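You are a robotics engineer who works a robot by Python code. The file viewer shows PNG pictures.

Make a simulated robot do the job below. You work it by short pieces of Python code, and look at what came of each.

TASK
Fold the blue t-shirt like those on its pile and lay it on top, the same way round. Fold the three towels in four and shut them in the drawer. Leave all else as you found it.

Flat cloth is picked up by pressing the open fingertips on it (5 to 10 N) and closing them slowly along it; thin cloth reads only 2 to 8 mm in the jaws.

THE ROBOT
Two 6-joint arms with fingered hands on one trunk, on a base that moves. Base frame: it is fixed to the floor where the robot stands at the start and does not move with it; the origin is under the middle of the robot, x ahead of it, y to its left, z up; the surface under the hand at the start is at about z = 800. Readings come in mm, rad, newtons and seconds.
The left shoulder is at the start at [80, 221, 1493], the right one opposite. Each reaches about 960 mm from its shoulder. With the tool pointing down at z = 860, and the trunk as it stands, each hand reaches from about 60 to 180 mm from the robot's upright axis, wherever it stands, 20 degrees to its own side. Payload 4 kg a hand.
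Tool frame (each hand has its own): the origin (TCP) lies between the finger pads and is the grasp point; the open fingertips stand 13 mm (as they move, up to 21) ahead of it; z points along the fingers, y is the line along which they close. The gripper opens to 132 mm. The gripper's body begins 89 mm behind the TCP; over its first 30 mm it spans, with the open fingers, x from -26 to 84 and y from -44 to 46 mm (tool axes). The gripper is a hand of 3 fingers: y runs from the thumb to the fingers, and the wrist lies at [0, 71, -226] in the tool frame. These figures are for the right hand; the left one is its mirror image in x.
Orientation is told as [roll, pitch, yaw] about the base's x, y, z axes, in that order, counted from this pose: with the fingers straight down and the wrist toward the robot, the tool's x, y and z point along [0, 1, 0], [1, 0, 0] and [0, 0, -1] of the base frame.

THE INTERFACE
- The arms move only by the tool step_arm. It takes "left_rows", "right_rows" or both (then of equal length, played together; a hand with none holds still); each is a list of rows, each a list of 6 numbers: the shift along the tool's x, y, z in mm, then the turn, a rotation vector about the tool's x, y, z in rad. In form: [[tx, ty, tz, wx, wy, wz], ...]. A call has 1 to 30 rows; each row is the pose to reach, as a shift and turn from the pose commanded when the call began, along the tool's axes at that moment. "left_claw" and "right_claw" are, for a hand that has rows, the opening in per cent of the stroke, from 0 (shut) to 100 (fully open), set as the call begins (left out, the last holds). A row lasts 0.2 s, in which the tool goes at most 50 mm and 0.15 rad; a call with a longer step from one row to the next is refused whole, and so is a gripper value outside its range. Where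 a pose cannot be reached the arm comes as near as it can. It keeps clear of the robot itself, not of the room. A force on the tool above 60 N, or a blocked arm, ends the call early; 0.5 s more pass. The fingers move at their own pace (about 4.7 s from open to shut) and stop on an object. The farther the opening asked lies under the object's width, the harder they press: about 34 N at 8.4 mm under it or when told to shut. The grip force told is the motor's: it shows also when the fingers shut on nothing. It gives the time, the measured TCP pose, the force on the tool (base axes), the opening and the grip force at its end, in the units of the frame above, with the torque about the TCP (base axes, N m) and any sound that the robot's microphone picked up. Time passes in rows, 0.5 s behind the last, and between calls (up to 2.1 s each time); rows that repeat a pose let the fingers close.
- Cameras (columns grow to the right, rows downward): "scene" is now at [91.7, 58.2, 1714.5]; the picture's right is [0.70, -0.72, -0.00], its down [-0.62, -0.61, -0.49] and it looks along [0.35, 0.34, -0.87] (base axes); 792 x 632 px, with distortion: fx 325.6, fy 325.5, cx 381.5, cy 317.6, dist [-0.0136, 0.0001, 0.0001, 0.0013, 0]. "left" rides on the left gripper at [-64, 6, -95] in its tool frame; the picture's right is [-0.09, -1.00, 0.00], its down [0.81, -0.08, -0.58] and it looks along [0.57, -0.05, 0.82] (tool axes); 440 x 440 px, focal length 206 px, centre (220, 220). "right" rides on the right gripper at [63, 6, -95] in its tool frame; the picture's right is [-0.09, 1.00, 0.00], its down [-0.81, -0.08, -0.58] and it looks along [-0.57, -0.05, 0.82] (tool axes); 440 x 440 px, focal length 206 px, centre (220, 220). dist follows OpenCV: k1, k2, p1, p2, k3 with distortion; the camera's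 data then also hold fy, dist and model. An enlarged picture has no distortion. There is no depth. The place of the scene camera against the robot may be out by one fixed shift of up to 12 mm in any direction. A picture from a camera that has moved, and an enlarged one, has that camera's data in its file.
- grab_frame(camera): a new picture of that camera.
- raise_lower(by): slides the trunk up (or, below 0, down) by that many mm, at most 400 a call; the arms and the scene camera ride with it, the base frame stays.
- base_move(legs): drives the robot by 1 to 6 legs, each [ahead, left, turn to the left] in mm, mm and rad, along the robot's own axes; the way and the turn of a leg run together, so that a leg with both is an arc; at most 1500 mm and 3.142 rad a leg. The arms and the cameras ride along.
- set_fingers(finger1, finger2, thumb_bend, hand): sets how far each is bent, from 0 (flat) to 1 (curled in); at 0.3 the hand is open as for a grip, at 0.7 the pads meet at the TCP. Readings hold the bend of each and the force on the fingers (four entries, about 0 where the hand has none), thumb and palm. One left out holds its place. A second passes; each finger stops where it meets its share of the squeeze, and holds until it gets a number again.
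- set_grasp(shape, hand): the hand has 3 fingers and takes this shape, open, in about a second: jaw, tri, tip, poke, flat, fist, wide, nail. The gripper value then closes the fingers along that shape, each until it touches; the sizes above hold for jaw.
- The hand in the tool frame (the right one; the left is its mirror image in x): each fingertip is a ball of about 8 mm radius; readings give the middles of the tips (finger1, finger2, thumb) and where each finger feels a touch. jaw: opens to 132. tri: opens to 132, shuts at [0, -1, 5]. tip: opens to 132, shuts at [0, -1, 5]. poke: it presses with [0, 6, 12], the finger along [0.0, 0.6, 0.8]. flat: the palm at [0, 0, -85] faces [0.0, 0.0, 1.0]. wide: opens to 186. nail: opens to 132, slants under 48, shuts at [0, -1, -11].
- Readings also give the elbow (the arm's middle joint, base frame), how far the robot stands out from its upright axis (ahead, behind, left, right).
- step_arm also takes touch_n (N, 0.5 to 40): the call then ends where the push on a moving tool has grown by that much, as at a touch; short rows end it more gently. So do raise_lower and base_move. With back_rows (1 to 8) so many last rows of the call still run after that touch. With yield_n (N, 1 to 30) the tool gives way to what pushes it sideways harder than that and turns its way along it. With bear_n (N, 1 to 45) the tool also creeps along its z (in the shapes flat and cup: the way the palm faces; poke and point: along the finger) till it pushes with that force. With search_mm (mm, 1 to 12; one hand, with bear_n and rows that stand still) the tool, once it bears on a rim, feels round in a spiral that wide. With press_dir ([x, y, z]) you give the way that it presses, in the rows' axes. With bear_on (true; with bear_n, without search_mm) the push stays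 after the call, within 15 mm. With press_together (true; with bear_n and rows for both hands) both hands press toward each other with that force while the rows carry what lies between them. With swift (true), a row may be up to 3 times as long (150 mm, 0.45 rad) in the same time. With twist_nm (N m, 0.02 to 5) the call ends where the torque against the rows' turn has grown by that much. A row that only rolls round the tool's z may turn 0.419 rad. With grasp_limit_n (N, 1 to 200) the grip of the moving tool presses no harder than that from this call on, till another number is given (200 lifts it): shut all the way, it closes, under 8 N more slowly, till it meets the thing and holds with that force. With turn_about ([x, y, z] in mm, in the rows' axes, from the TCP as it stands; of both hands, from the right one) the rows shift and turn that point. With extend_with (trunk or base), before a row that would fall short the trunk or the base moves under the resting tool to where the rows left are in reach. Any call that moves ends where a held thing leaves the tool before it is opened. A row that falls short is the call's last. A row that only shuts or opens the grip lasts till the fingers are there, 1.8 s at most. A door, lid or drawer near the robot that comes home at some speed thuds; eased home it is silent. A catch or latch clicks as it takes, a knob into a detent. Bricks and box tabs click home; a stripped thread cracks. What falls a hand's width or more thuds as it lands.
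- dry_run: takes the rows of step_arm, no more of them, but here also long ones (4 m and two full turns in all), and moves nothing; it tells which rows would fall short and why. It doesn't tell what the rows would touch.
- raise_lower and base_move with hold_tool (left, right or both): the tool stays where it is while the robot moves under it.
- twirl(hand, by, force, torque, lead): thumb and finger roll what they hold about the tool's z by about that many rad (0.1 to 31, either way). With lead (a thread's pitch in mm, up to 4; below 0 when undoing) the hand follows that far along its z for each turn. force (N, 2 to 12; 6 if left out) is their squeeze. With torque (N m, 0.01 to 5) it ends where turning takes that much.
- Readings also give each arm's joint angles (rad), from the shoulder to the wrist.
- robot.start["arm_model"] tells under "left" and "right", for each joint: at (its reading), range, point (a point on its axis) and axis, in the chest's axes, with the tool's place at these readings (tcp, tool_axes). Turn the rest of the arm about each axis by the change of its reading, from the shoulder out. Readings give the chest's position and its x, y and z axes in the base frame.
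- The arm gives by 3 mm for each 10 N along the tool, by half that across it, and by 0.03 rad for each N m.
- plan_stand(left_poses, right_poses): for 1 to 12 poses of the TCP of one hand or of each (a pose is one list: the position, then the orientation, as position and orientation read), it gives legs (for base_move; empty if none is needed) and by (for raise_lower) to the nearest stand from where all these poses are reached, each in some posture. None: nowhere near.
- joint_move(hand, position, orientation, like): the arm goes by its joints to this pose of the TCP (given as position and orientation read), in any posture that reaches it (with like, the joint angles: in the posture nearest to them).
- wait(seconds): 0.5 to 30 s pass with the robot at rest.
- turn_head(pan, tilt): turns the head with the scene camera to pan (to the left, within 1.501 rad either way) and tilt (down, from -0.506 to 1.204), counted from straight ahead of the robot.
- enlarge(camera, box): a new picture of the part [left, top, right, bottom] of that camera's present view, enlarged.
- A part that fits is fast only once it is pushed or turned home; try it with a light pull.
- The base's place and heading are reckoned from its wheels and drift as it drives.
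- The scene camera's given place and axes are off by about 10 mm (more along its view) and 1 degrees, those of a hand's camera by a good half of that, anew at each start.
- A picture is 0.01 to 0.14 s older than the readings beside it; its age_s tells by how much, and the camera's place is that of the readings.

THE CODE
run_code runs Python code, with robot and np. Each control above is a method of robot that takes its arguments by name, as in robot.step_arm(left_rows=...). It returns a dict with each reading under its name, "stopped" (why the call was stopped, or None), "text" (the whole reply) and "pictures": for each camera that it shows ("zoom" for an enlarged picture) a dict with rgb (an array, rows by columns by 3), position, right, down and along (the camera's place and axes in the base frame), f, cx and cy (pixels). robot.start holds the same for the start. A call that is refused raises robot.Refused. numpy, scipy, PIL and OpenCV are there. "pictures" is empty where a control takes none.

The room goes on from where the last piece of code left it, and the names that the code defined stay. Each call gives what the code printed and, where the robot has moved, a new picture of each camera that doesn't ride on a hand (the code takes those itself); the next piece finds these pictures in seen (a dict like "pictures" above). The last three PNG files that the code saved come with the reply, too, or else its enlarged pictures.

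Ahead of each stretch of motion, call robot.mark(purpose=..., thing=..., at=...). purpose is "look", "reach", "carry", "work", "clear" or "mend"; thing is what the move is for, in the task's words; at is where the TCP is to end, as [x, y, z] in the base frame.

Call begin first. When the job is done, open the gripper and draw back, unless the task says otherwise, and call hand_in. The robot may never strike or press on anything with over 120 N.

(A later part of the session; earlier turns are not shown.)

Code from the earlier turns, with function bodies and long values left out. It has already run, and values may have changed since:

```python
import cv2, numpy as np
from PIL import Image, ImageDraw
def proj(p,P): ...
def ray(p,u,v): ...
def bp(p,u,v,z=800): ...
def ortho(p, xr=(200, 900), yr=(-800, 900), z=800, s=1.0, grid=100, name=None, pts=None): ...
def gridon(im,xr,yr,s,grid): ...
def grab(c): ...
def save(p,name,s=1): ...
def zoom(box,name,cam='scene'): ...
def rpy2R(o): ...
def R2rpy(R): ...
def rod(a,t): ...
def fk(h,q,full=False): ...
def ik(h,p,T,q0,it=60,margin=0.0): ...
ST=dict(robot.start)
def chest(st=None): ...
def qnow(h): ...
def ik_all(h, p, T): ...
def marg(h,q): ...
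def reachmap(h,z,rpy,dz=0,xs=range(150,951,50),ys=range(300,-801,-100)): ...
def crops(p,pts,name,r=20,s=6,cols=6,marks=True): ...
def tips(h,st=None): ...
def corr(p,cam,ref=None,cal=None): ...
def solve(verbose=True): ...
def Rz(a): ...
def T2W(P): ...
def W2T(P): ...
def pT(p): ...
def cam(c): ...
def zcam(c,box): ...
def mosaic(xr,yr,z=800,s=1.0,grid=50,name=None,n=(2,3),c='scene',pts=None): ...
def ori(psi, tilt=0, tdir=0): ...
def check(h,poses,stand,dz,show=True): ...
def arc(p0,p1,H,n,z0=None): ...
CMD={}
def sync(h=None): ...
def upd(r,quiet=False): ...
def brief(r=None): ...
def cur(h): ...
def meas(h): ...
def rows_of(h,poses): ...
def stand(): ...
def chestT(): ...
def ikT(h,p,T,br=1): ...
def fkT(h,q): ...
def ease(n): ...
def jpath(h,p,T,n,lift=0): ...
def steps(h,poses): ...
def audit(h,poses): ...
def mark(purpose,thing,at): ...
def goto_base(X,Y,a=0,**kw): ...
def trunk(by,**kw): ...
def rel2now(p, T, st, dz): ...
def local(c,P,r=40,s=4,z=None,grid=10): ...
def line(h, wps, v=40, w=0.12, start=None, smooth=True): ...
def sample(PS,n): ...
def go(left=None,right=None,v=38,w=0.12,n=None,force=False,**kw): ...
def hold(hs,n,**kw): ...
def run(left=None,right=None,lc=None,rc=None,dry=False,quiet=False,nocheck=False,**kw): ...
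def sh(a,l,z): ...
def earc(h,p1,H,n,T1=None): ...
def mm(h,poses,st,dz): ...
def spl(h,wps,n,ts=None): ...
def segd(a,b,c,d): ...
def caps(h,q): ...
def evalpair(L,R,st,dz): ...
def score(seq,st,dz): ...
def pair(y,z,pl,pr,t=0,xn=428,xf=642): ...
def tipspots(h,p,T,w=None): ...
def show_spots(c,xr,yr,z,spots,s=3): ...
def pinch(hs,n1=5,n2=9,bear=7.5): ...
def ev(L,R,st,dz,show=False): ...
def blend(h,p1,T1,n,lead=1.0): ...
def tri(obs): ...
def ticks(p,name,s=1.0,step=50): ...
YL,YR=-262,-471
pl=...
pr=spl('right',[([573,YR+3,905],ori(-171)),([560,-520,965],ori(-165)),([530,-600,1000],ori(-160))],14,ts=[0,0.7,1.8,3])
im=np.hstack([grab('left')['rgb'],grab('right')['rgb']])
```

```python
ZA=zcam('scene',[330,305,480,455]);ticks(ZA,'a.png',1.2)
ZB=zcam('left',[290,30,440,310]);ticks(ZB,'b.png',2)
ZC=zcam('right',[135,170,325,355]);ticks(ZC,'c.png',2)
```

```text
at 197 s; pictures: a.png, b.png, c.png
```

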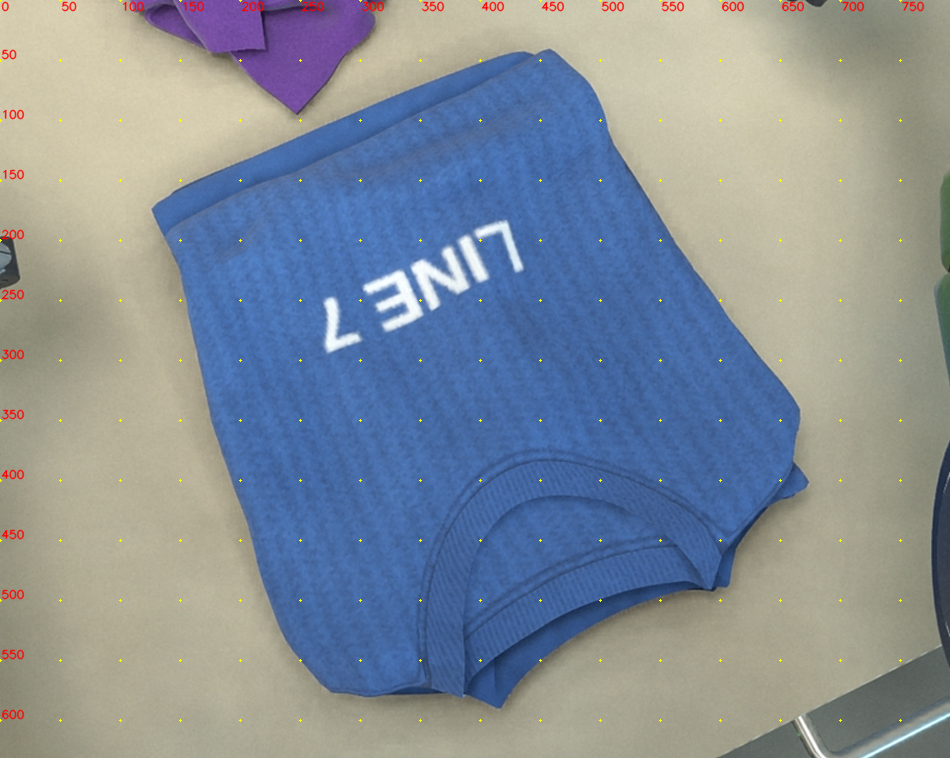

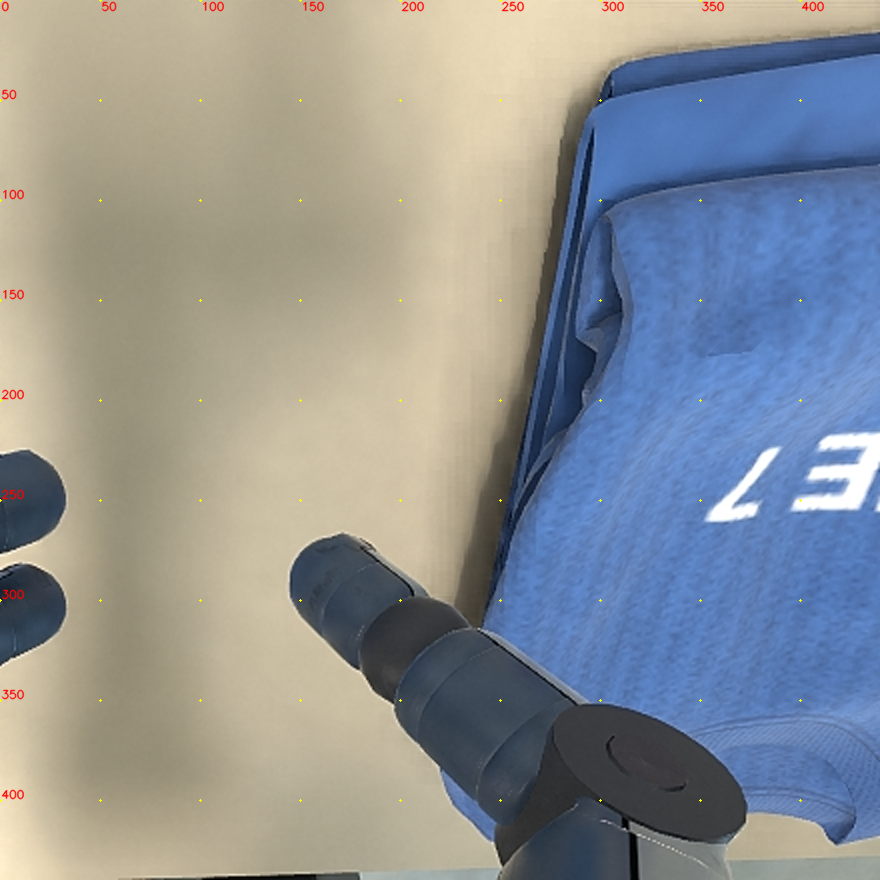

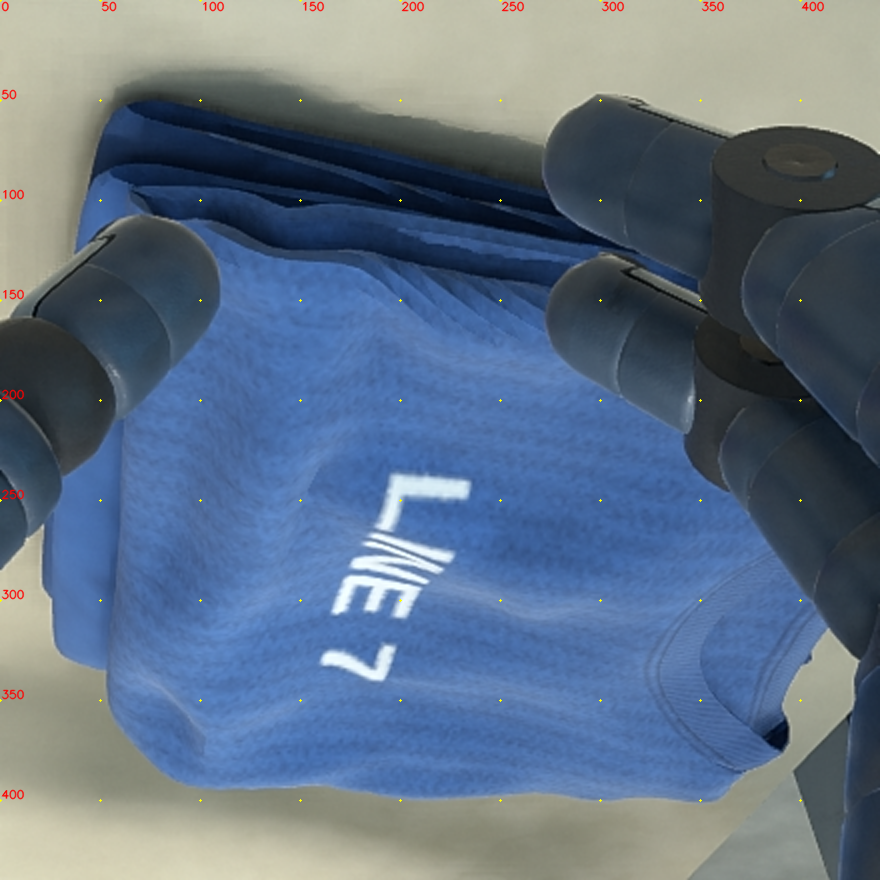

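```python
print('7 top-left',tri([(ZA,(271,293)),(ZB,(354,260)),(ZC,(194,340))]))
print('7 foot',tri([(ZA,(277,249)),(ZB,(386,225)),(ZC,(161,329))]))
print('L top',tri([(ZA,(431,225)),(ZC,(235,245))]))
print('L corner',tri([(ZA,(423,185)),(ZC,(196,237))]))
print('collar L pt',tri([(ZA,(386,580)),(ZB,(420,421)),(ZC,(393,376))]))
print('collar low',tri([(ZA,(462,413)),(ZC,(350,330))]))
print('left shoulder',tri([(ZA,(276,576)),(ZC,(358,399))]))
print('fold left corner',tri([(ZA,(141,193)),(ZB,(305,106))]))
print('pile far left',tri([(ZA,(128,174)),(ZB,(298,55))]))
print('fold right corner',tri([(ZA,(459,41)),(ZC,(65,98))]))
for z in(860,880): print(z,bp(ZA,667,345,z),bp(ZA,232,520,z))
```

```text
7 top-left (array([ 455.7, -291.5,  864. ]), [3.0, 3.1, 4.4])
7 foot (array([ 484.6, -305.9,  866. ]), [3.7, 3.8, 2.6])
L top (array([ 455.2, -417.3,  867.1]), [1.5, 1.5])
L corner (array([ 484.3, -424.3,  871.9]), [0.6, 0.6])
collar L pt (array([ 287. , -320.9,  894.7]), [52.8, 51.4, 5.5])
collar low (array([ 335. , -366.6,  880.1]), [10.3, 10.3])
left shoulder (array([ 278.4, -226. ,  866.1]), [9.5, 9.5])
fold left corner (array([ 569.7, -235.2,  850.1]), [3.9, 3.9])
pile far left (array([ 598.8, -233.9,  828.3]), [2.6, 2.6])
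fold right corner (array([ 583.4, -506.4,  860.9]), [1.1, 1.1])
860 [ 313.4 -526.1  860. ] [ 330.2 -208.6  860. ]
880 [ 310.1 -518.9  880. ] [ 326.6 -208.2  880. ]
at 197 s; pictures: none, as the robot has not moved
```

```python
mark('work','blue t-shirt',[328,-208,856])
pl=spl('left',[([420,-130,950],ori(40,8,0)),([335,-160,885],ori(8)),([330,-170,856],ori(5))],16,ts=[0,1.2,2.4,3])
pr=spl('right',[([420,-590,950],ori(-168)),([325,-572,885],ori(-178)),([320,-564,856],ori(-178))],16,ts=[0,1.2,2.4,3])
audit('left',pl);audit('right',pr)
run(pl+[(np.array([330,-210,856]),ori(5))],pr+[(np.array([320,-527,856]),ori(-178))],dry=True)
```

```text
left n 16 steps [24.9  0.1] min margin 0.20 at 11 min z 856 elbow z 1212
right n 16 steps [26.5  0. ] min margin 0.80 at 3 min z 856 elbow z 1205
every row is in reach
left fingertips at the last pose, as now bent (base frame): [[384.0, -175.0, 851.0], [380.0, -151.0, 851.0], [324.0, -175.0, 852.0]]
right fingertips at the last pose, as now bent (base frame): [[356.0, -501.0, 851.0], [352.0, -477.0, 851.0], [411.0, -480.0, 852.0]]
at 197 s; pictures: scene
```

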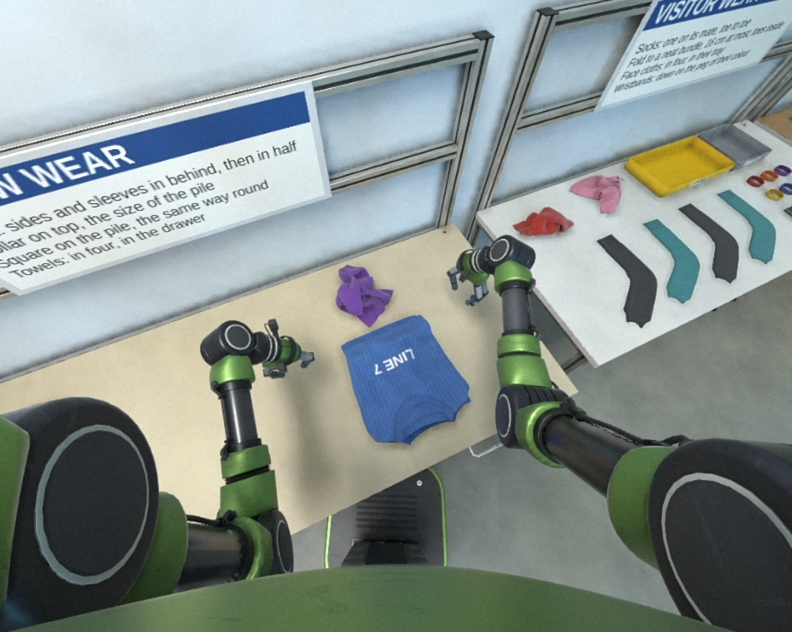

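```python
pl=spl('left',[([420,-130,950],ori(42,8,0)),([340,-162,888],ori(13)),([335,-175,858],ori(10))],15,ts=[0,1.2,2.4,3])
pr=spl('right',[([420,-590,950],ori(-165)),([337,-570,888],ori(-170)),([333,-558,858],ori(-170))],15,ts=[0,1.2,2.4,3])
run(pl,pr,quiet=True)
go([([335,-213,858],ori(10))],[([333,-524,858],ori(-170))],n=7)
mosaic((150,700),(-620,-120),z=866,s=1.6,name='a.png',n=(1,1));
save(grab('left'),'b.png',1.5);save(grab('right'),'c.png',1.5)
```

```text
left n 7 steps [6.6 0. ] min margin 0.30 at 0 min z 858 elbow z 1209
right n 7 steps [5.9 0. ] min margin 0.93 at 6 min z 858 elbow z 1206
t=202.7 stopped=None
  left p=[335.6, -212.4, 858.1] F=[0.0, 0.1, 0.5] w=42.2 g=0.0 ff=[0.0, 0.0, 0.1, 0.0, 0.0, 0.0] q=[-0.44, -0.22, 1.54, 0.6, -1.67, 1.04]
  right p=[334.0, -524.7, 857.8] F=[0.2, 0.0, -0.1] w=39.4 g=0.0 ff=[0.0, 0.0, 0.1, 0.1, 0.1, 0.0] q=[0.15, -0.22, 1.53, 0.64, -0.88, 2.05]
  TEXT: left joints allow a turn about the tool's z of: [1.222, -1.571] | right joints allow a turn about the tool's z of: [0.524, -5.585]
at 203 s; pictures: scene, a.png, b.png, c.png
```

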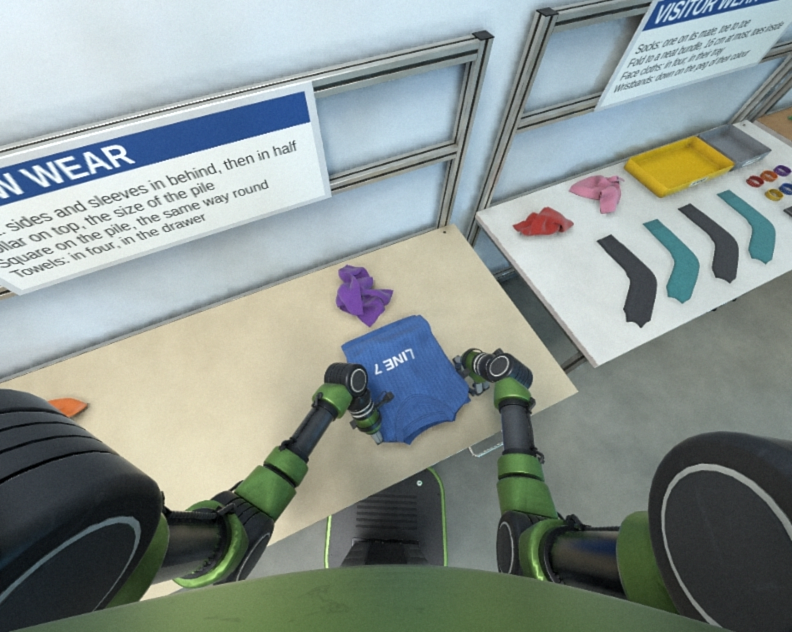

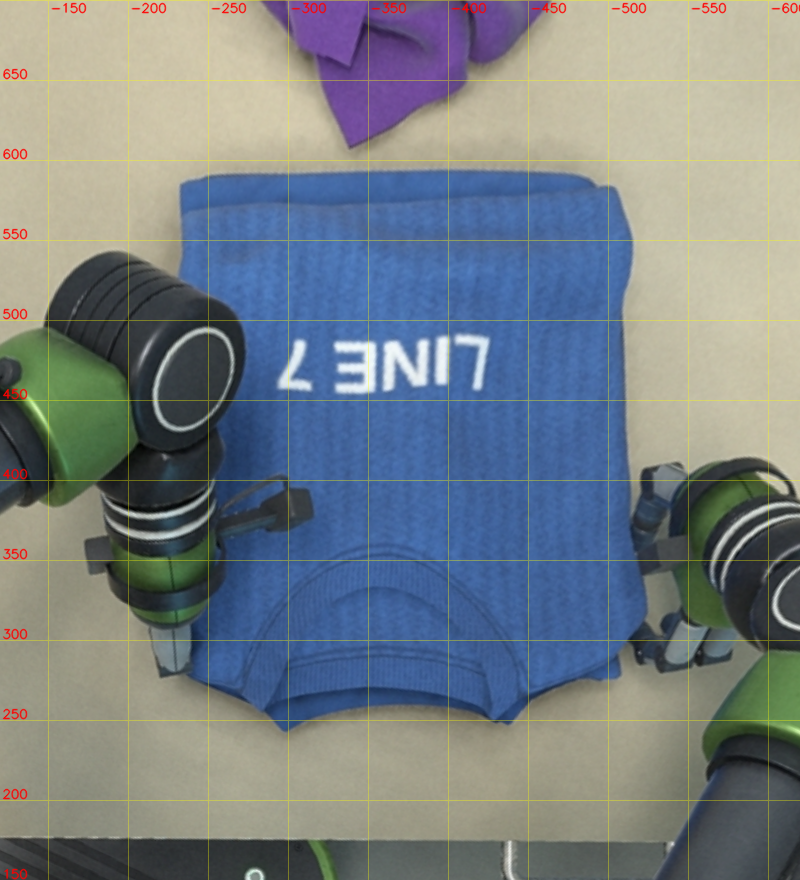

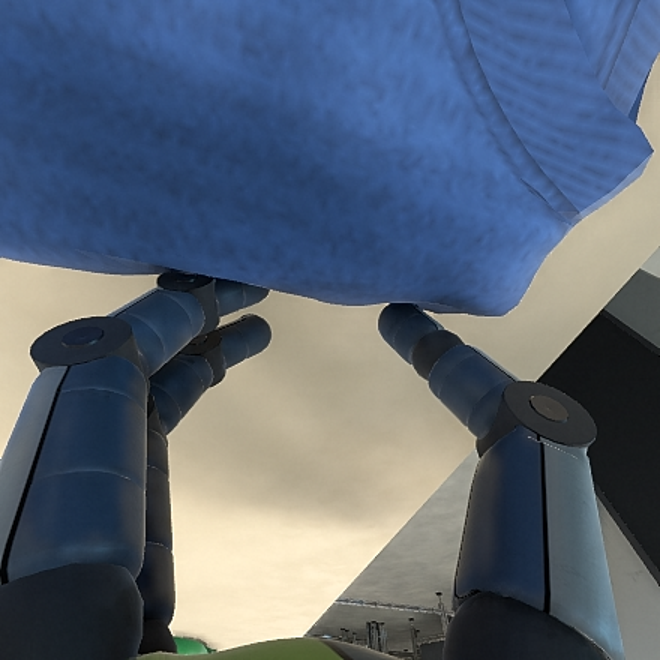

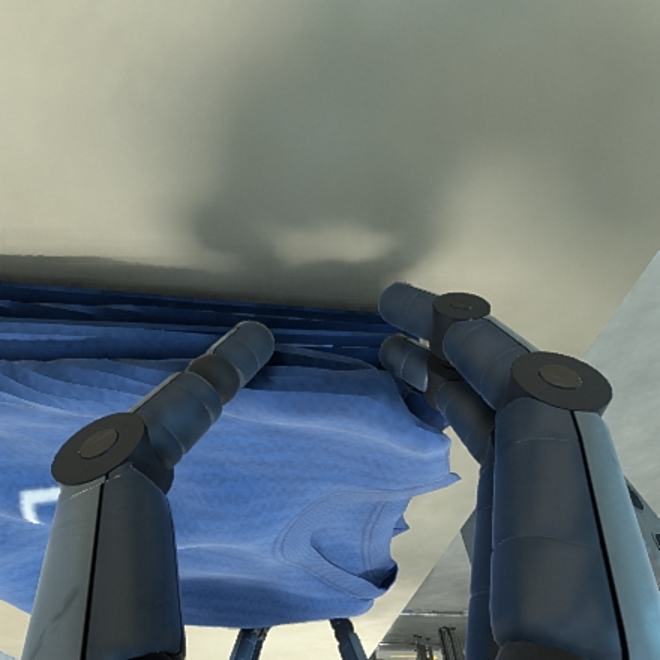

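```python
mark('mend','blue t-shirt',[328,-212,862])
go([([330,-180,861],ori(10))],[([327,-556,861],ori(-170))],n=7,lc=8,rc=8,quiet=True)
go([([328,-212,861],ori(10))],[([325,-523,861],ori(-170))],n=6)
mosaic((150,700),(-620,-120),z=866,s=1.6,name='a.png',n=(1,1));
save(grab('left'),'b.png',1.5);save(grab('right'),'c.png',1.5)
```

```text
left n 7 steps [5.9 0. ] min margin 0.30 at 6 min z 858 elbow z 1209
right n 7 steps [5.7 0. ] min margin 0.94 at 0 min z 858 elbow z 1206
left n 6 steps [4.6 0. ] min margin 0.31 at 0 min z 860 elbow z 1209
right n 6 steps [4.9 0. ] min margin 0.91 at 5 min z 860 elbow z 1207
t=205.8 stopped=None
  left p=[327.7, -211.6, 861.4] F=[0.2, -0.2, -0.2] w=10.2 g=0.1 ff=[0.0, 0.0, 0.0, 0.0, 0.0, 0.2] q=[-0.47, -0.24, 1.56, 0.61, -1.66, 1.06]
  right p=[325.1, -523.2, 860.9] F=[0.6, -0.3, 0.1] w=10.9 g=0.0 ff=[0.0, 0.1, 0.0, 0.0, 0.0, 0.1] q=[0.16, -0.24, 1.56, 0.64, -0.9, 2.04]
  TEXT: left joints allow a turn about the tool's z of: [1.047, -1.571] | right joints allow a turn about the tool's z of: [0.524, -5.585]
at 206 s; pictures: scene, a.png, b.png, c.png
```

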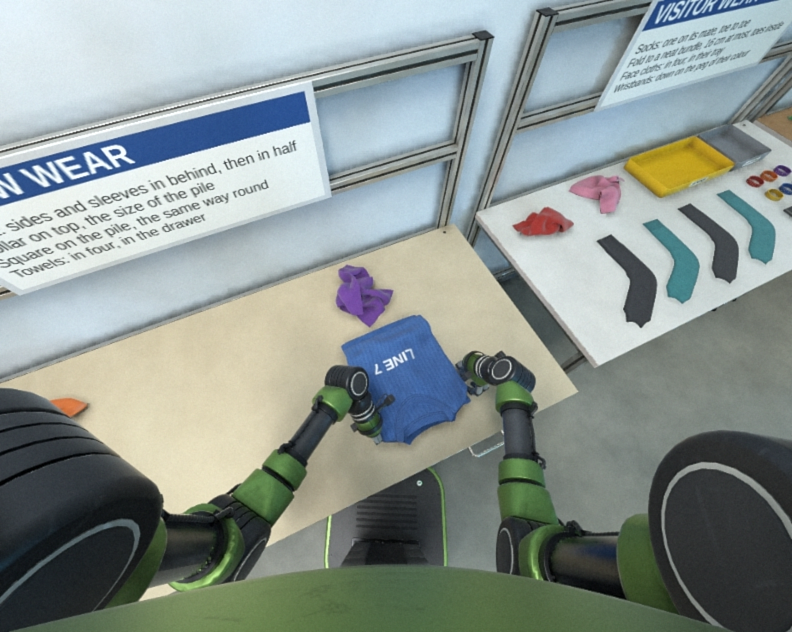

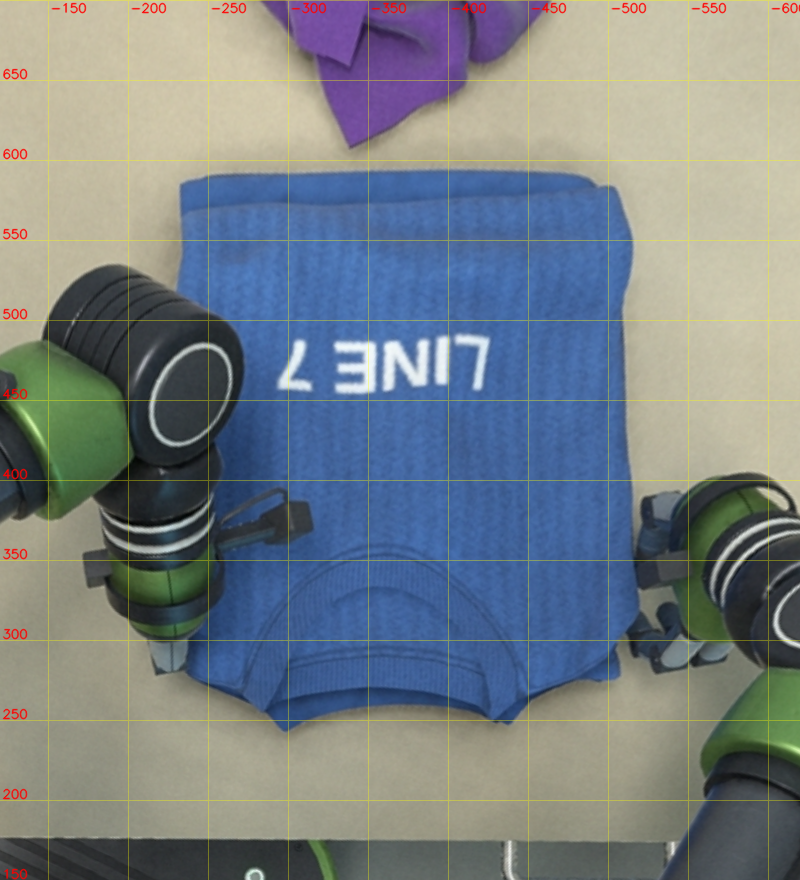

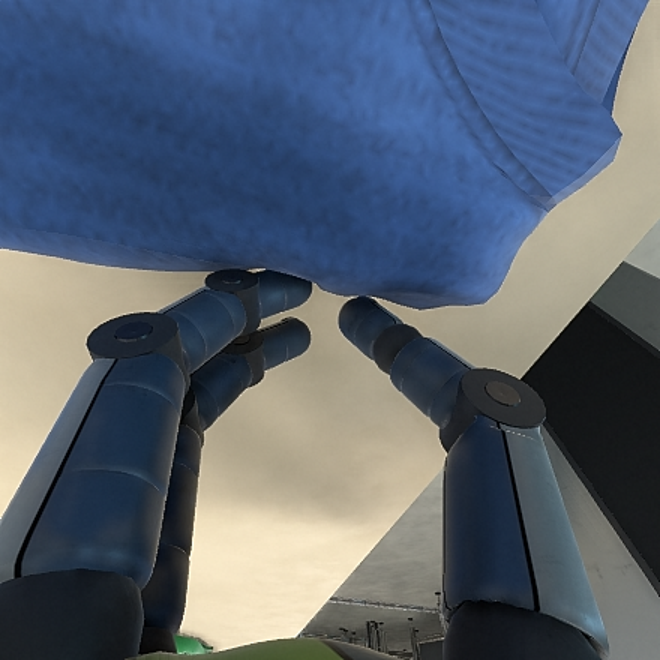

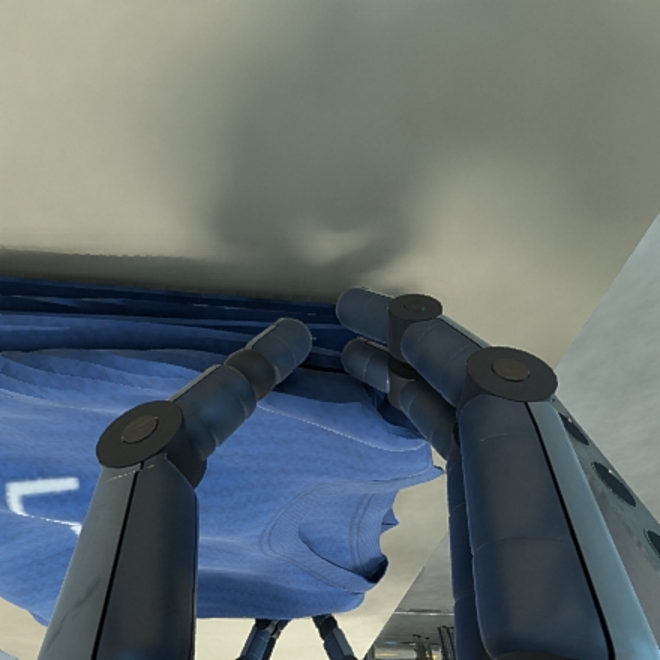

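```python
stP=(80,-260,-0.1);dzP=-130;dznow=chestT()[0][2]-1492
HR=([722,-442,900],ori(-80));HL=([620,-230,960],ori(120))
print(ev(HL,HR,stP,dzP,True),ev(([665,-375,815],ori(120)),([740,-560,900],ori(-100)),stP,dzP,True))
mark('clear','blue t-shirt',[335,-170,930])
go([([330,-180,864],ori(10)),([345,-160,950],ori(20,10,0))],[([327,-556,864],ori(-170)),([345,-575,950],ori(-165))],n=6,lc=31,rc=31,quiet=True)
mosaic((150,700),(-620,-120),z=866,s=1.6,name='a.png',n=(1,1));
# pose of each arm for the new stand, reached while still high
mark('reach','purple towel',HR[0])
qL=rel2now(HL[0],HL[1],stP,dzP-dznow);qR=rel2now(HR[0],HR[1],stP,dzP-dznow)
pl=jpath('left',*qL,16);pr=jpath('right',*qR,16)
audit('left',pl);audit('right',pr);print(qL[0],qR[0])
run(pl,pr,dry=True)
```

```text
[-0.2  0.2  2.   0.5 -1.7  2.6] [-0.1  0.7  1.1  0.7 -1.9  1.6]
[-0.4  0.4  1.3  0.4 -1.1  2.6] [ 0.1  0.7  1.1  0.7 -1.8  1.6]
(0.13, 150) (0.25, 116)
left n 6 steps [24.4  0.1] min margin 0.30 at 1 min z 862 elbow z 1211
right n 6 steps [24.6  0. ] min margin 0.78 at 5 min z 862 elbow z 1206
left n 16 steps [27.6  0.1] min margin 0.31 at 0 min z 955 elbow z 1206
right n 16 steps [25.   0.1] min margin 0.14 at 15 min z 952 elbow z 1205
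[ 581.2 -307.5 1180.1] [ 601.8 -541.9 1120.1]
every row is in reach
left fingertips at the last pose, as now bent (base frame): [[618.0, -205.0, 1175.0], [594.0, -211.0, 1175.0], [622.0, -263.0, 1176.0]]
right fingertips at the last pose, as now bent (base frame): [[673.0, -495.0, 1115.0], [649.0, -493.0, 1115.0], [665.0, -436.0, 1116.0]]
at 208 s; pictures: scene, a.png
```

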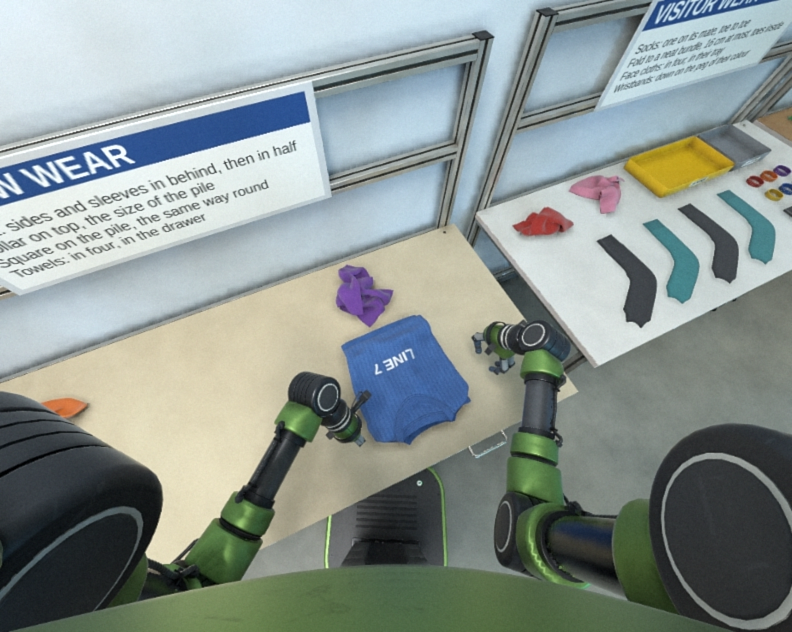

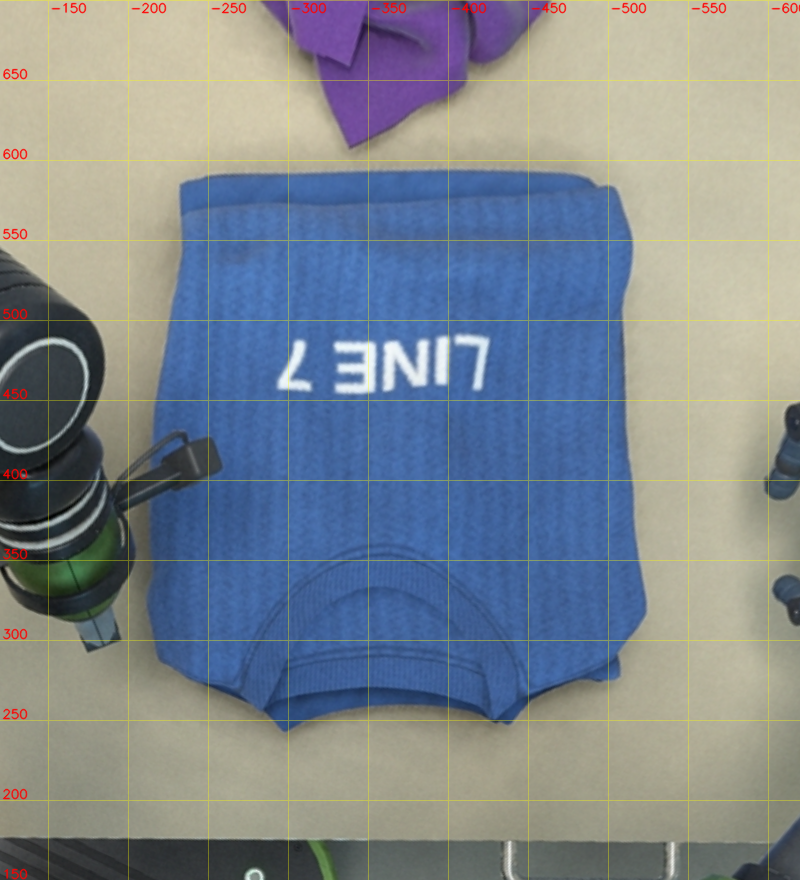

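```python
np.set_printoptions(precision=2,suppress=True,linewidth=160)
run(pl,pr,quiet=True)
goto_base(*stP)
trunk(dzP-dznow)
mosaic((580,940),(-560,-200),z=812,s=2.6,name='a.png',n=(1,1));
save(grab('left'),'b.png',1.5);save(grab('right'),'c.png',1.5)
```

```text
t=213.2 stopped=None
  left p=[619.0, -225.4, 1180.6] F=[0.5, -0.3, -0.2] w=40.6 g=0.0 ff=[0.0, 0.0, 0.0, 0.0, 0.1, 0.0] q=[-0.19, 0.23, 2.0, 0.46, -1.68, 2.56]
  right p=[721.5, -436.7, 1120.9] F=[0.5, -0.1, 0.1] w=41.3 g=0.0 ff=[0.1, 0.1, 0.1, 0.0, 0.0, 0.0] q=[-0.07, 0.64, 1.17, 0.72, -1.89, 1.57]
  stand [  81.   -256.34   -0.11]
t=216.3 stopped=None
  left p=[620.0, -227.6, 961.1] F=[0.6, -0.3, 0.8] w=40.6 g=0.1 ff=[0.0, 0.1, 0.0, 0.0, 0.0, 0.0] q=[-0.19, 0.23, 2.0, 0.46, -1.68, 2.57]
  right p=[722.5, -438.7, 900.5] F=[0.5, 0.1, 0.6] w=41.3 g=0.1 ff=[0.1, 0.0, 0.1, 0.0, 0.0, 0.0] q=[-0.07, 0.64, 1.17, 0.72, -1.89, 1.57]
at 216 s; pictures: scene, a.png, b.png, c.png
```

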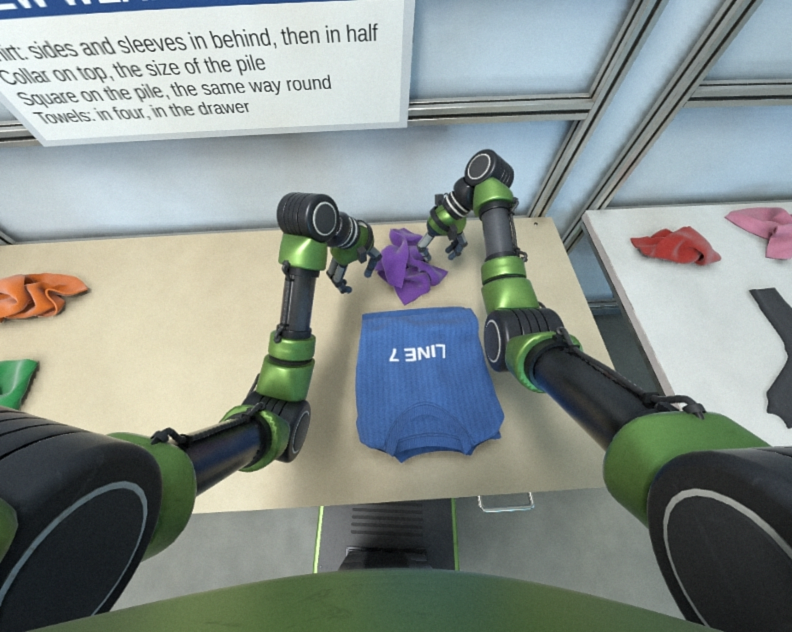

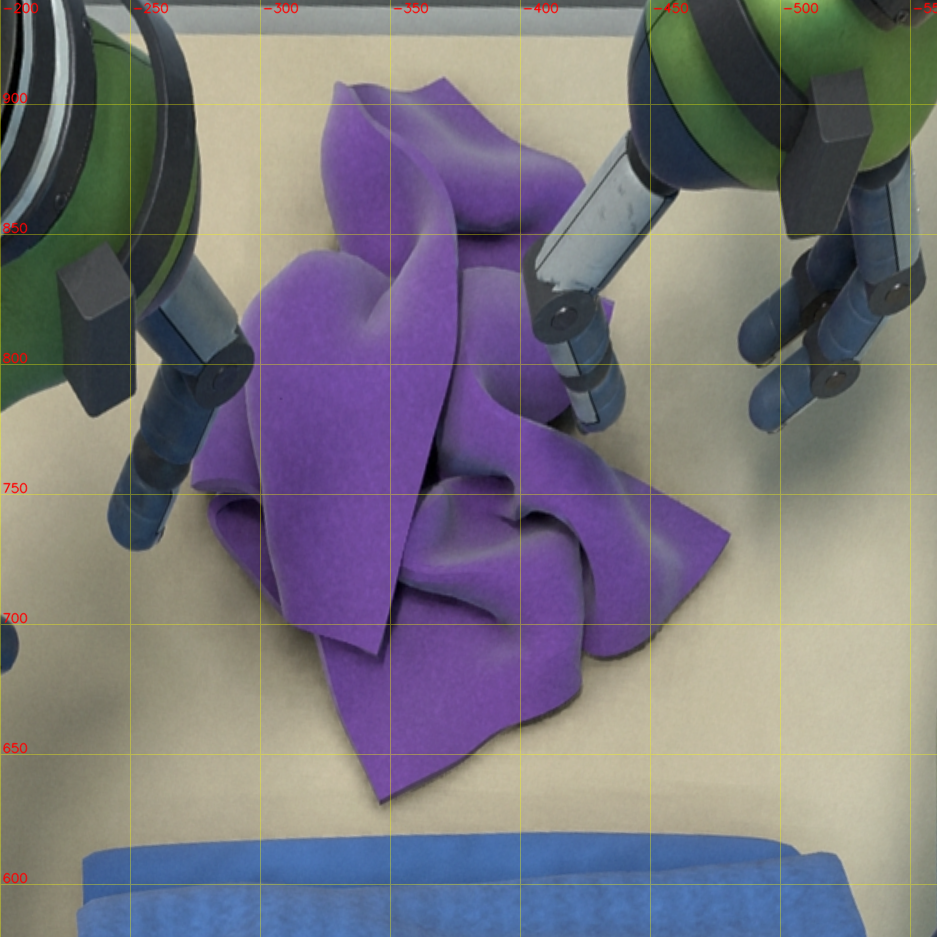

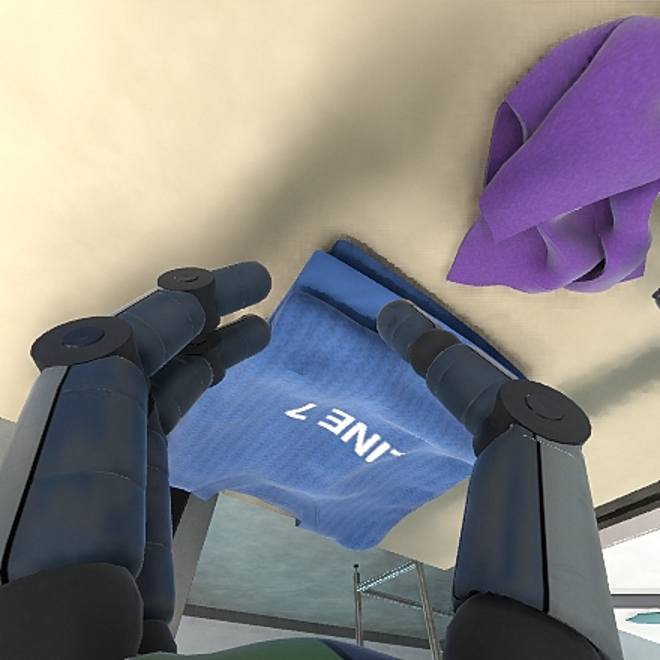

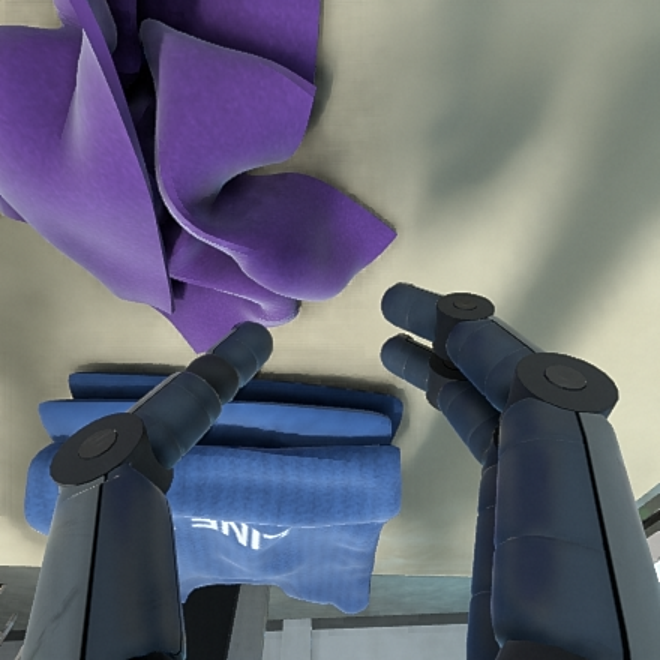

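```python
ZC=zcam('right',[80,0,290,240]);ticks(ZC,'c.png',2)
ZB=zcam('left',[280,0,440,210]);ticks(ZB,'b.png',2)
ZA=zcam('scene',[368,222,456,308]);ticks(ZA,'a.png',1.3)
```

```text
at 216 s; pictures: c.png, b.png, a.png
```

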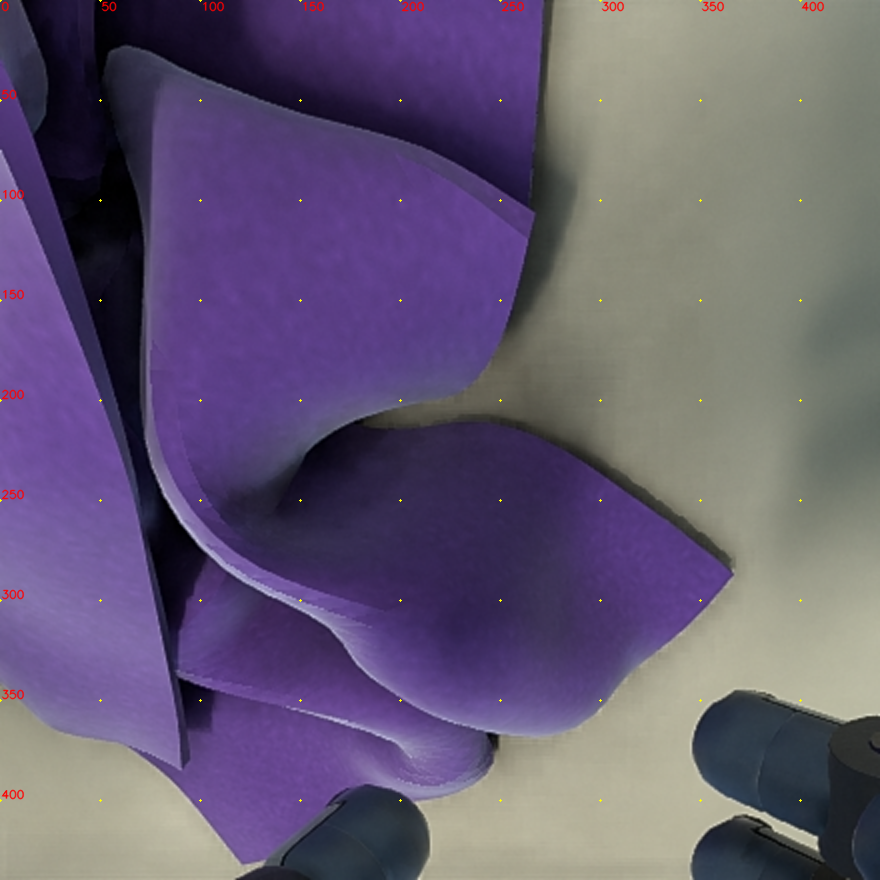

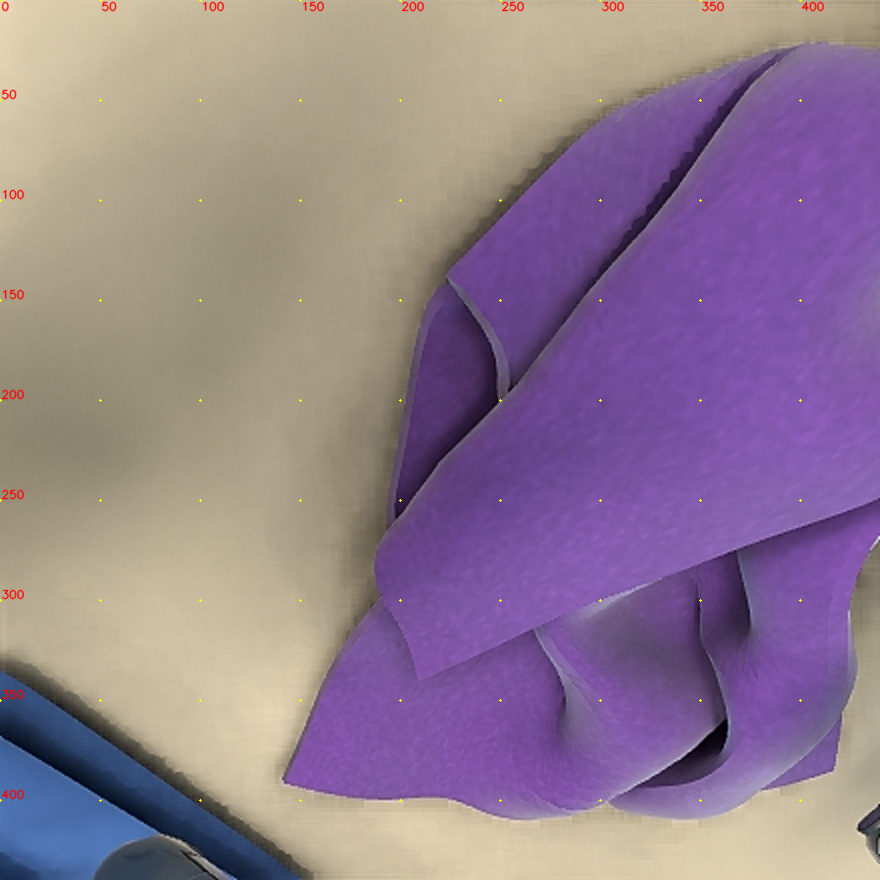

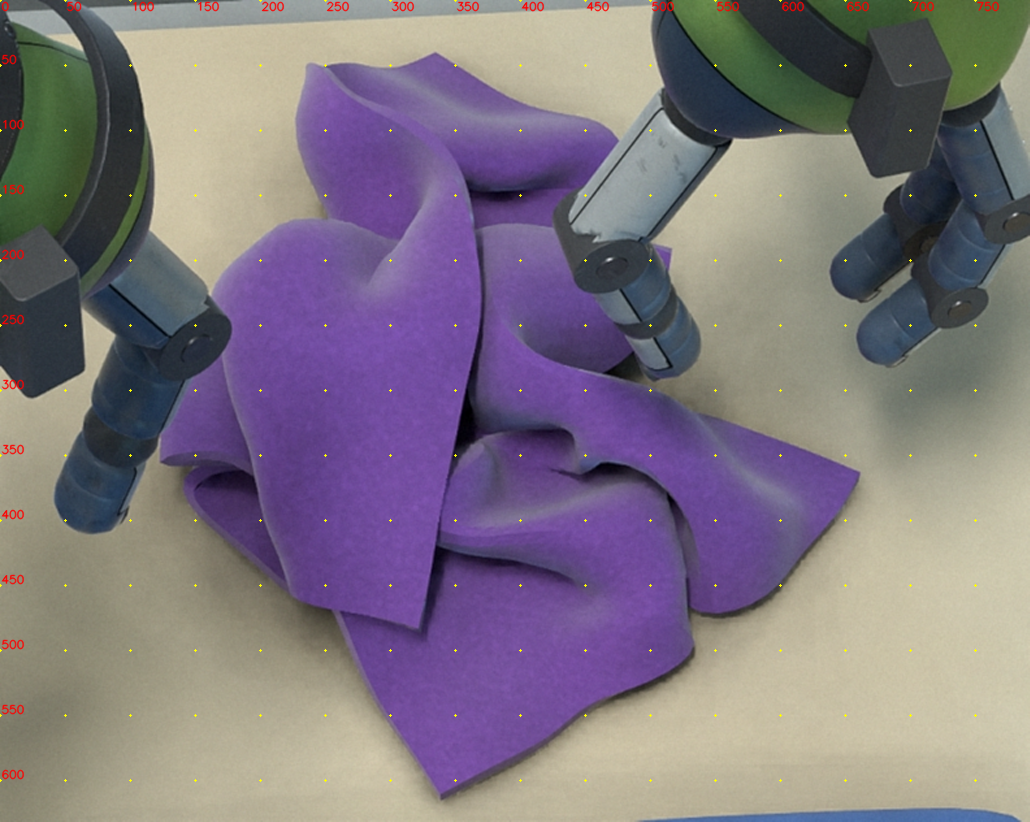

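```python
print('C',tri([(ZA,(661,364)),(ZB,(417,385)),(ZC,(366,286))]))
print('B',tri([(ZA,(340,613)),(ZB,(142,390)),(ZC,(122,431))]))
print('A',tri([(ZA,(322,483)),(ZB,(209,339)),(ZC,(91,383))]))
print('ridge',tri([(ZA,(440,331)),(ZB,(375,315))]))
GR=([733,-441,815],ori(-84))
im=np.hstack([show_spots('right',(650,810),(-520,-360),808,tipspots('right',*GR)),show_spots('scene',(650,810),(-520,-360),808,tipspots('right',*GR))]);Image.fromarray(im).save('a.png')
```

```text
C (array([ 735.47, -480.13,  808.76]), [1.8, 0.8, 1.2])
B (array([ 633.21, -345.18,  807.63]), [1.9, 1.9, 0.9])
A (array([ 678.93, -342.07,  824.27]), [2.0, 2.0, 0.6])
ridge (array([ 736.11, -392.43,  835.54]), [1.9, 1.9])
at 216 s; pictures: a.png
```

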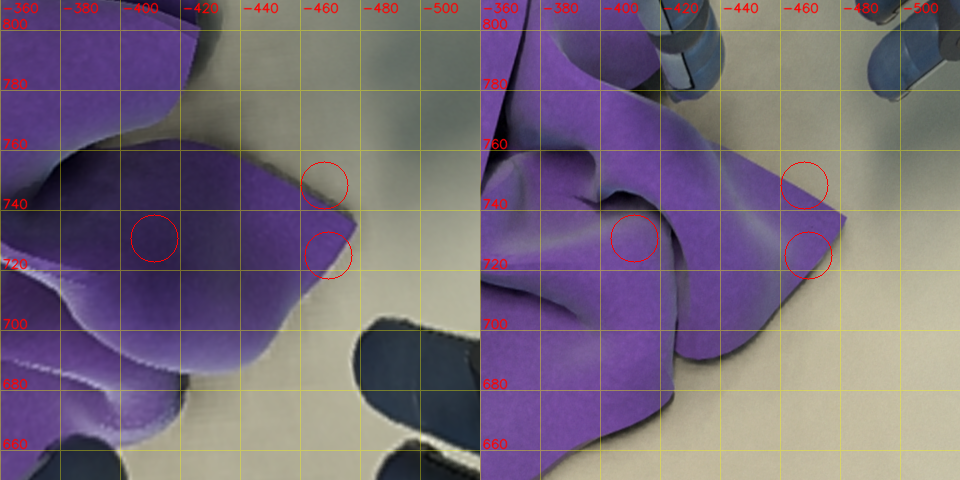

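```python
def closeon(hs,n2=9,bear=7.5):
    hold(hs,n2,bear_n=bear,lc=0 if 'left' in hs else None,rc=0 if 'right' in hs else None,nocheck=True)
    for h in hs:
        print('  tips',ST[h+'_fingertips'])
        p,T=CMD[h];CMD[h]=(p+T[:,2]*0.3*max(0,-np.dot(ST[h+'_ft_force'],T[:,2])),T)
go(None,[([739,-438,870],ori(-116)),([739,-438,822],ori(-116))],n=9,rc=28,quiet=True)
hold(['right'],5,bear_n=7.5,nocheck=True)
save(grab('right'),'b.png',1.5)
mark('work','purple towel',[735,-480,880])
closeon(['right'])
go(None,[([737,-445,850],ori(-116)),([730,-490,890],ori(-120))],n=6)
mosaic((580,940),(-600,-200),z=812,s=2.4,name='a.png',n=(1,1));
save(grab('right'),'c.png',1.5)
```

```text
right n 9 steps [25.11  0.11] min margin 0.17 at 0 min z 822 elbow z 1061
t=220.0 stopped=None
  left p=[619.6, -227.0, 959.9] F=[0.5, -0.5, 0.5] w=40.6 g=0.0 ff=[0.0, 0.0, 0.0, 0.0, 0.1, 0.0] q=[-0.19, 0.23, 2.0, 0.46, -1.67, 2.56]
  right p=[738.9, -437.7, 819.9] F=[0.6, -0.5, 6.3] w=36.2 g=0.0 ff=[0.0, 0.0, 0.0, 0.0, 0.1, 0.1] q=[-0.08, 0.54, 1.1, 0.64, -1.36, 1.95]
  TEXT: right joints allow a turn about the tool's z of: [0.873, -1.047]
t=224.0 stopped=None
  left p=[619.6, -227.0, 960.0] F=[0.4, -0.6, 0.2] w=40.6 g=0.0 ff=[0.1, 0.0, 0.0, 0.1, 0.0, 0.0] q=[-0.19, 0.23, 2.0, 0.46, -1.67, 2.56]
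  right p=[739.4, -437.8, 816.8] F=[1.7, -0.6, 7.6] w=8.6 g=34.0 ff=[0.1, 0.0, 0.1, 0.1, 0.0, 0.1] q=[-0.08, 0.54, 1.09, 0.64, -1.35, 1.94]
  TEXT: right joints allow a turn about the tool's z of: [0.873, -1.047]
  tips [[12.2, -1.8, 3.0], [-11.6, 5.3, 4.4], [-0.5, -14.0, 1.4]]
right n 6 steps [19.38  0.02] min margin 0.47 at 5 min z 827 elbow z 1059
t=226.5 stopped=None
  left p=[620.0, -227.3, 959.8] F=[0.4, -0.3, 0.0] w=40.6 g=0.1 ff=[0.0, 0.0, 0.0, 0.1, 0.0, 0.1] q=[-0.19, 0.23, 2.0, 0.46, -1.67, 2.56]
  right p=[729.9, -489.6, 890.0] F=[0.5, 0.5, 0.2] w=6.7 g=33.7 ff=[0.0, 0.0, 0.1, 0.1, 0.1, 0.0] q=[0.01, 0.52, 1.34, 0.63, -1.55, 2.06]
  TEXT: right joints allow a turn about the tool's z of: [0.873, -0.873]
at 226 s; pictures: scene, b.png, a.png, c.png
```

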